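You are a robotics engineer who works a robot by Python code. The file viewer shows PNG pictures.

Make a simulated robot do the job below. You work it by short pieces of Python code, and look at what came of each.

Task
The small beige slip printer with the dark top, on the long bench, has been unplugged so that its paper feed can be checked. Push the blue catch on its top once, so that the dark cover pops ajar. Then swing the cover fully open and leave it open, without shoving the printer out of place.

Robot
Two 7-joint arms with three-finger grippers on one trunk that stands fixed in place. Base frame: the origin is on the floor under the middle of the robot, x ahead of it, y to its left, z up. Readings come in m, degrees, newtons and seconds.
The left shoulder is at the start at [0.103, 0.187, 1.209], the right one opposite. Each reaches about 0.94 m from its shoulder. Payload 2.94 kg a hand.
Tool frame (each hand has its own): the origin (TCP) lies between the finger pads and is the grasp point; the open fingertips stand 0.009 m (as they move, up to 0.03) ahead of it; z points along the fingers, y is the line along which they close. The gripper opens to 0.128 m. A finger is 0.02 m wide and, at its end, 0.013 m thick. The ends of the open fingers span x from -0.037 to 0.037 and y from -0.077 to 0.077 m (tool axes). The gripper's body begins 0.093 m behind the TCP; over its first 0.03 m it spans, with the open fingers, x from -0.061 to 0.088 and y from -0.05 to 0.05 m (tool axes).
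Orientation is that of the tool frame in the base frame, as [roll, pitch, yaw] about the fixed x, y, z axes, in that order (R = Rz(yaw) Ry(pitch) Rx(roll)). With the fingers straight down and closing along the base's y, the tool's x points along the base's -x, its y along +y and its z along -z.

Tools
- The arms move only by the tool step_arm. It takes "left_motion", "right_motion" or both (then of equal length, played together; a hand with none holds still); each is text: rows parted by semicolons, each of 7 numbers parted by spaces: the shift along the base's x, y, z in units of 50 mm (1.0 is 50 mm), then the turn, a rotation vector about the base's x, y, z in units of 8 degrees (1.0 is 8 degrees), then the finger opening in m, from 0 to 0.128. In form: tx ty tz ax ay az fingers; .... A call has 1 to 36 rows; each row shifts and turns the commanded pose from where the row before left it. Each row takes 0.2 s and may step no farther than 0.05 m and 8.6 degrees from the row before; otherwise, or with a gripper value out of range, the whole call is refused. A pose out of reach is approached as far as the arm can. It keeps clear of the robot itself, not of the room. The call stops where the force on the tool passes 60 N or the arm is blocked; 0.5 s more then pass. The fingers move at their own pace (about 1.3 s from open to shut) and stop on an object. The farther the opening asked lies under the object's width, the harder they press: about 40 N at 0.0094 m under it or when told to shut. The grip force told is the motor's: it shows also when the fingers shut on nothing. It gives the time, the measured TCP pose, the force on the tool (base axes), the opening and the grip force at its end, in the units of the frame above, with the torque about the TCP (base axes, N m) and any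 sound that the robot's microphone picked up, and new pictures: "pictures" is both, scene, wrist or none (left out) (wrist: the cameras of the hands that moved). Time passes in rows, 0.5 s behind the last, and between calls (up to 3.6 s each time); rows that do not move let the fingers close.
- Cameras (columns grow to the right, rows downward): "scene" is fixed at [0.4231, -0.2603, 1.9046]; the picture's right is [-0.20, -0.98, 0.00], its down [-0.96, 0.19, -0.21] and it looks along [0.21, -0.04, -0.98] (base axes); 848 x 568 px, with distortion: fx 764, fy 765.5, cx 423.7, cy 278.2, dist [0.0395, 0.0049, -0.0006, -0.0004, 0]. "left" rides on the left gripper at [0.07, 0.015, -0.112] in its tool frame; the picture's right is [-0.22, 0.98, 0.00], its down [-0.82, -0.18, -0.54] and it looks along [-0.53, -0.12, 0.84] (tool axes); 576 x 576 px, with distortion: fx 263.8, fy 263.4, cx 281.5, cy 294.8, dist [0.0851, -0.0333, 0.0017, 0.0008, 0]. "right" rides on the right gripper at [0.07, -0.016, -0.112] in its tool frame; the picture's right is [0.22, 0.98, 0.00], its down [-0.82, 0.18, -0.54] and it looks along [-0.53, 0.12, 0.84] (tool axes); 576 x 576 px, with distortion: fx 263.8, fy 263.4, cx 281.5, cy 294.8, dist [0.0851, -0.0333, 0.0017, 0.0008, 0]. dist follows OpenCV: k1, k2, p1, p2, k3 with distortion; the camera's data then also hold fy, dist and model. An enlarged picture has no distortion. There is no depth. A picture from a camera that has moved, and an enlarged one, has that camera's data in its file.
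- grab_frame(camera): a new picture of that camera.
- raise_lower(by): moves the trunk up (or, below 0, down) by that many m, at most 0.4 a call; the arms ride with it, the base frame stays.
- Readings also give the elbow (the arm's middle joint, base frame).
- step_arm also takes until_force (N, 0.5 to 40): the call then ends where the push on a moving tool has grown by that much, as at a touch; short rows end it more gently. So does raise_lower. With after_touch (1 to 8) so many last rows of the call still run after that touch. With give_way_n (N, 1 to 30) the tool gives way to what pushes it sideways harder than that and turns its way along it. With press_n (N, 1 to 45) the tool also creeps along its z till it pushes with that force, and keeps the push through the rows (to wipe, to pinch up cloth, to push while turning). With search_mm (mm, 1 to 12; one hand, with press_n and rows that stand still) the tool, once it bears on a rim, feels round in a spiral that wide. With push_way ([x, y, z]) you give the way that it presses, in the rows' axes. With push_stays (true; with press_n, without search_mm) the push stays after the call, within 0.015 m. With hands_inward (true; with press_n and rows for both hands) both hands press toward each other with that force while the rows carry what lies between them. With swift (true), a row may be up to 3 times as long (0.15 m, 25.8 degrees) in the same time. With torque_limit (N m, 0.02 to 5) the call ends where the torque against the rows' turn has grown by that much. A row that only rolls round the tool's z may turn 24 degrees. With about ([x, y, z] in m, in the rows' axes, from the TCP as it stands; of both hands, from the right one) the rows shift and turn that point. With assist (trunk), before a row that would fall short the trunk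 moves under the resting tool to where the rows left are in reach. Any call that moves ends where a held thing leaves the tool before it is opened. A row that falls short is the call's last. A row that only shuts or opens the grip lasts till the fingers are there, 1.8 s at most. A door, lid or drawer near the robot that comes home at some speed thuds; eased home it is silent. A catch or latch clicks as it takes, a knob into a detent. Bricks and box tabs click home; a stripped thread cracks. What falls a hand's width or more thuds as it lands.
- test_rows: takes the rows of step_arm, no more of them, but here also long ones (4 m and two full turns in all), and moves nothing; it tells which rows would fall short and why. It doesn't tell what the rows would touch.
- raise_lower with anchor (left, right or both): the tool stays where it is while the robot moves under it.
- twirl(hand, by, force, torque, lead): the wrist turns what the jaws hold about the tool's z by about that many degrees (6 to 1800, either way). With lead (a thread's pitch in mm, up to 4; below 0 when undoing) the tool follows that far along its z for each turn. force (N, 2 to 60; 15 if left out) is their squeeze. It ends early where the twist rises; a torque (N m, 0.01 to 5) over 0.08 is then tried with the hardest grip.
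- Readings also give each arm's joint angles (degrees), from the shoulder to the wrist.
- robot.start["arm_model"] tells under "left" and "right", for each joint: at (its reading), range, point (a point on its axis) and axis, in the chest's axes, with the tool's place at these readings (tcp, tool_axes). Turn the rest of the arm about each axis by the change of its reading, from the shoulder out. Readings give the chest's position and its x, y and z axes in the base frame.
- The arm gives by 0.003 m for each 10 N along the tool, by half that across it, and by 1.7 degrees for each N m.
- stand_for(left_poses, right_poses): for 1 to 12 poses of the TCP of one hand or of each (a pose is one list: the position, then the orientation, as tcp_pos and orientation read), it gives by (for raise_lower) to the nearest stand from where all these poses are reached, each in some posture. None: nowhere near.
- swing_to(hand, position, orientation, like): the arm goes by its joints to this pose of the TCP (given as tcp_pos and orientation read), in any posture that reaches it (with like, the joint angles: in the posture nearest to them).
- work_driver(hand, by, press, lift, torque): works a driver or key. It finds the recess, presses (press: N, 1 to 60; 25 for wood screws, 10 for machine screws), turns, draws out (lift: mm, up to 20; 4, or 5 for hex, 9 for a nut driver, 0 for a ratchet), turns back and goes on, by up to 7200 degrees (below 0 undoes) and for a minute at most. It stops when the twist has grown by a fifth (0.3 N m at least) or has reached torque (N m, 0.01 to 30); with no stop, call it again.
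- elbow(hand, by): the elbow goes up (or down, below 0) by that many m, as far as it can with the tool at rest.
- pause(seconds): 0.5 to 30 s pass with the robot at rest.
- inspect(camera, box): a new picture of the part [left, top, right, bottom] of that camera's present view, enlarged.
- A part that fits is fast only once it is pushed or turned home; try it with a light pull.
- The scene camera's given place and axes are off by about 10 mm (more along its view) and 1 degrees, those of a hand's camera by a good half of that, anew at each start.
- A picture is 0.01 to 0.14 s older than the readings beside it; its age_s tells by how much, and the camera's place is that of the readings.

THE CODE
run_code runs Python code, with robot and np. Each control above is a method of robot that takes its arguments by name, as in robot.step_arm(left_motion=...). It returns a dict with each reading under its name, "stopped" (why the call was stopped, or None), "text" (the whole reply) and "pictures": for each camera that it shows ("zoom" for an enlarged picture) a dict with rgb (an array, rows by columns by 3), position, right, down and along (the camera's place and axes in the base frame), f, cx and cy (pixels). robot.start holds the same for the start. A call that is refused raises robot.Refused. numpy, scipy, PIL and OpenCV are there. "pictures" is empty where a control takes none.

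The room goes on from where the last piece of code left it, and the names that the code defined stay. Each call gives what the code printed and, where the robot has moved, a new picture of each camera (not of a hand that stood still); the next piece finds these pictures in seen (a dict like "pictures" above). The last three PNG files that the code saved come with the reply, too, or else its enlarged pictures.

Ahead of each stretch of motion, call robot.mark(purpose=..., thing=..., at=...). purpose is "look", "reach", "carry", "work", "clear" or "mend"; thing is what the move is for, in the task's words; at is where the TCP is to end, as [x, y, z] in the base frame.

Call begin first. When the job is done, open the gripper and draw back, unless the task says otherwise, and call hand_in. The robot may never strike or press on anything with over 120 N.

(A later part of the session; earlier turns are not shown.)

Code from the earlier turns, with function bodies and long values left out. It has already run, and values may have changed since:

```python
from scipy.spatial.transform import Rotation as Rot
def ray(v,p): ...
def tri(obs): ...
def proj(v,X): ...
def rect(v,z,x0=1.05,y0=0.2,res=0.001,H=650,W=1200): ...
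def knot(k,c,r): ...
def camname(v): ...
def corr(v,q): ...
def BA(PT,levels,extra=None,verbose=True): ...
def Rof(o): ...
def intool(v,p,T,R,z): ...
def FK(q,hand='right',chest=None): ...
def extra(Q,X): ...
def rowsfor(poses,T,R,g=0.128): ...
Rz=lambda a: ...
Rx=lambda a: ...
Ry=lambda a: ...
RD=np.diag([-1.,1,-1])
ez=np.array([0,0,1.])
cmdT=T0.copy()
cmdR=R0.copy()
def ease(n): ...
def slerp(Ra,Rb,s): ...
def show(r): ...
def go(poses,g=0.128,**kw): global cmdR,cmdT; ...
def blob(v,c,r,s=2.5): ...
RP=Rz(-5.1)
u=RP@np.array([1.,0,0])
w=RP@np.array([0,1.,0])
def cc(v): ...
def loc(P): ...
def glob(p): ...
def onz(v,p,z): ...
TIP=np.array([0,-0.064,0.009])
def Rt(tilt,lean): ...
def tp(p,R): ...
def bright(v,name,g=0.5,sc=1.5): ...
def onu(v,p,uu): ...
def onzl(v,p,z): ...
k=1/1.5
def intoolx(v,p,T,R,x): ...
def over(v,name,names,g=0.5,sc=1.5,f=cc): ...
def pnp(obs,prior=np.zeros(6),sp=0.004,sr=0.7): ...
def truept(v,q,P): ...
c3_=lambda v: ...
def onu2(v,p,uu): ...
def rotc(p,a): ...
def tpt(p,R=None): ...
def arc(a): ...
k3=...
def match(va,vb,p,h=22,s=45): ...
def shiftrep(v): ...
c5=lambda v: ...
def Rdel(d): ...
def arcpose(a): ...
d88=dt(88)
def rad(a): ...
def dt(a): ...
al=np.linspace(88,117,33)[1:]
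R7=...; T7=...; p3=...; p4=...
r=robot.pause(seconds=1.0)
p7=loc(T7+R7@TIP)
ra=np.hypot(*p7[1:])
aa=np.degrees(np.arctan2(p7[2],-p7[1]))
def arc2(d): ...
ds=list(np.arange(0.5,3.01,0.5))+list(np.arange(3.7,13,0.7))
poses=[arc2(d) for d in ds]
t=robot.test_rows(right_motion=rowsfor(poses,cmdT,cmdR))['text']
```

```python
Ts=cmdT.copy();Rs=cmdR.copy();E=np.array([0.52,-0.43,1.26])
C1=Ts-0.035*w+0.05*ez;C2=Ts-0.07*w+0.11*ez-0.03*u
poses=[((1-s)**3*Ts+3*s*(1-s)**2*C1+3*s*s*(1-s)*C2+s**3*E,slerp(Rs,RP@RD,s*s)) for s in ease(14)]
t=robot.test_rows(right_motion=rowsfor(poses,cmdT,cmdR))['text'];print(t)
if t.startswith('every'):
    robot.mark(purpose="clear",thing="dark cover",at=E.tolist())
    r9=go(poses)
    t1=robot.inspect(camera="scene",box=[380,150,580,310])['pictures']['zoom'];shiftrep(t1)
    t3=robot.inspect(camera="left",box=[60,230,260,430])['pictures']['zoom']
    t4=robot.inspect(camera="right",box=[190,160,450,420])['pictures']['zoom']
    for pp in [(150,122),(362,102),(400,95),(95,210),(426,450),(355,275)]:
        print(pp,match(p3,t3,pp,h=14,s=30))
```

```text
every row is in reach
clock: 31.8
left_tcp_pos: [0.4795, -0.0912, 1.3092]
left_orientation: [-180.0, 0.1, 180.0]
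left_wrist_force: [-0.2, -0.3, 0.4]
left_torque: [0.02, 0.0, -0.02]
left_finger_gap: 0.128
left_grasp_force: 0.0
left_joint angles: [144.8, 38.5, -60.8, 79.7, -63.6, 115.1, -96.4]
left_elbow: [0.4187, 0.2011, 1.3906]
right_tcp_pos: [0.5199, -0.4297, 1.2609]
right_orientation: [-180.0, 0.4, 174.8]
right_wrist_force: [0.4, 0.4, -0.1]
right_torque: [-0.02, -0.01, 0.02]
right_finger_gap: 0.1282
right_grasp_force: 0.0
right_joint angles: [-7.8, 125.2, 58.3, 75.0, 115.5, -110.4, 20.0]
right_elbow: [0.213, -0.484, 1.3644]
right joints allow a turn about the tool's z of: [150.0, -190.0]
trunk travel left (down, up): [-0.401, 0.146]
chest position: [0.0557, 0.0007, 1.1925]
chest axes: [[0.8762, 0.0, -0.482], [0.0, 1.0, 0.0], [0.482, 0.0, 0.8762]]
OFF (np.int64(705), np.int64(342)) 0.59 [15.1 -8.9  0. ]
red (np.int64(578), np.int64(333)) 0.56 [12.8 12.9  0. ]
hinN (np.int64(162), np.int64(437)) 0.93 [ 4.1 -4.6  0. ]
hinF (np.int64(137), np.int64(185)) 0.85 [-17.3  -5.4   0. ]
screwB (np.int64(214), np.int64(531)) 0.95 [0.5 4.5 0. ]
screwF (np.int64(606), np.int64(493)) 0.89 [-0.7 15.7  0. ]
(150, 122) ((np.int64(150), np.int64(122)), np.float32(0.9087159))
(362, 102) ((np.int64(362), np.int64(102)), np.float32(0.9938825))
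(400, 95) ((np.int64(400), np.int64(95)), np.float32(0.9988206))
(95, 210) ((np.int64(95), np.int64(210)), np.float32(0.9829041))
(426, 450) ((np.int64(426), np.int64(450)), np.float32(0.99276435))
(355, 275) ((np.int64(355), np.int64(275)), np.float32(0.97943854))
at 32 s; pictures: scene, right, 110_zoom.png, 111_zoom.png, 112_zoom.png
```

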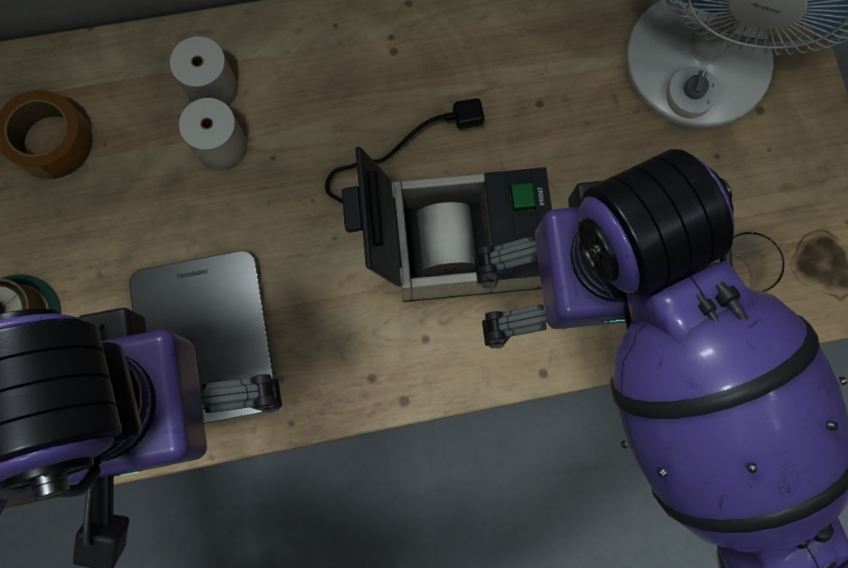

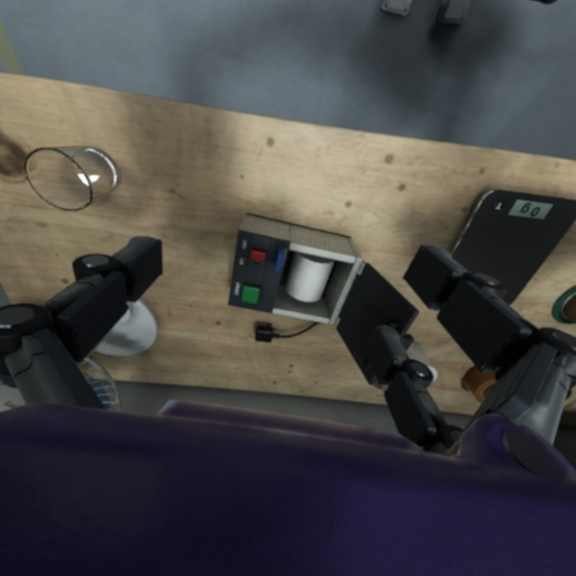

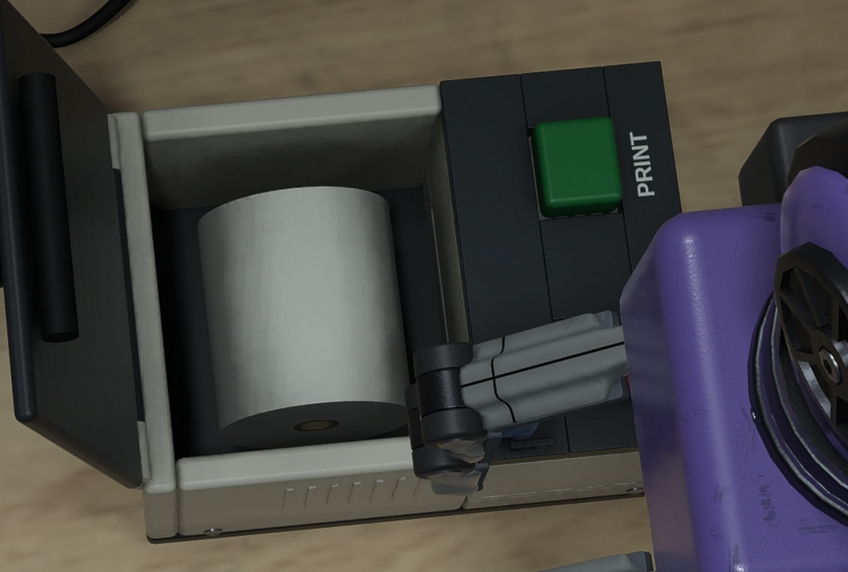

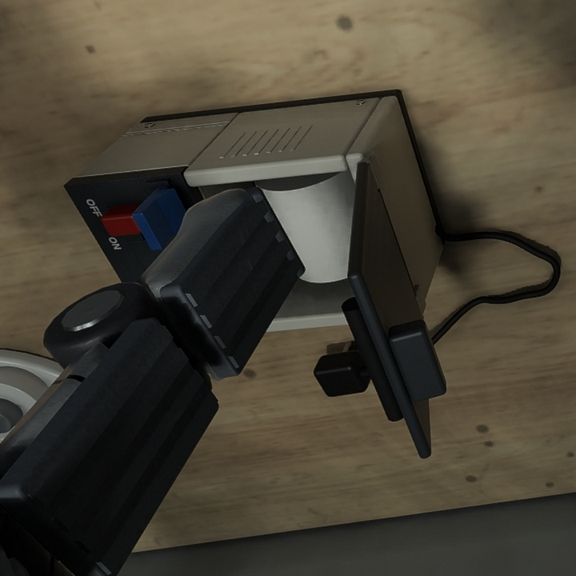

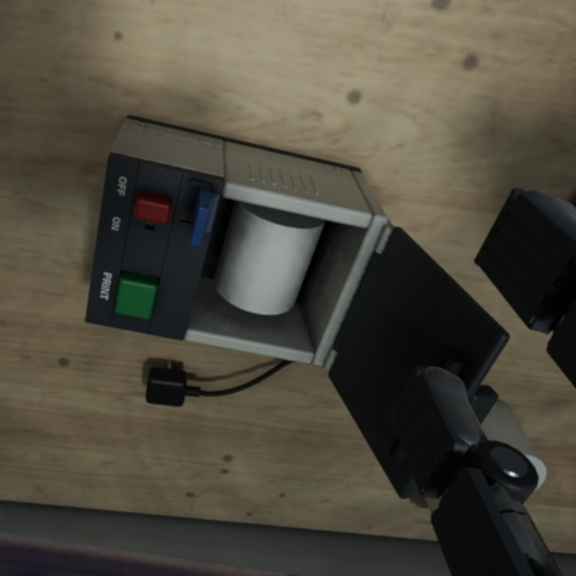

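Request:
hand_in()

```text
Handed in.
```

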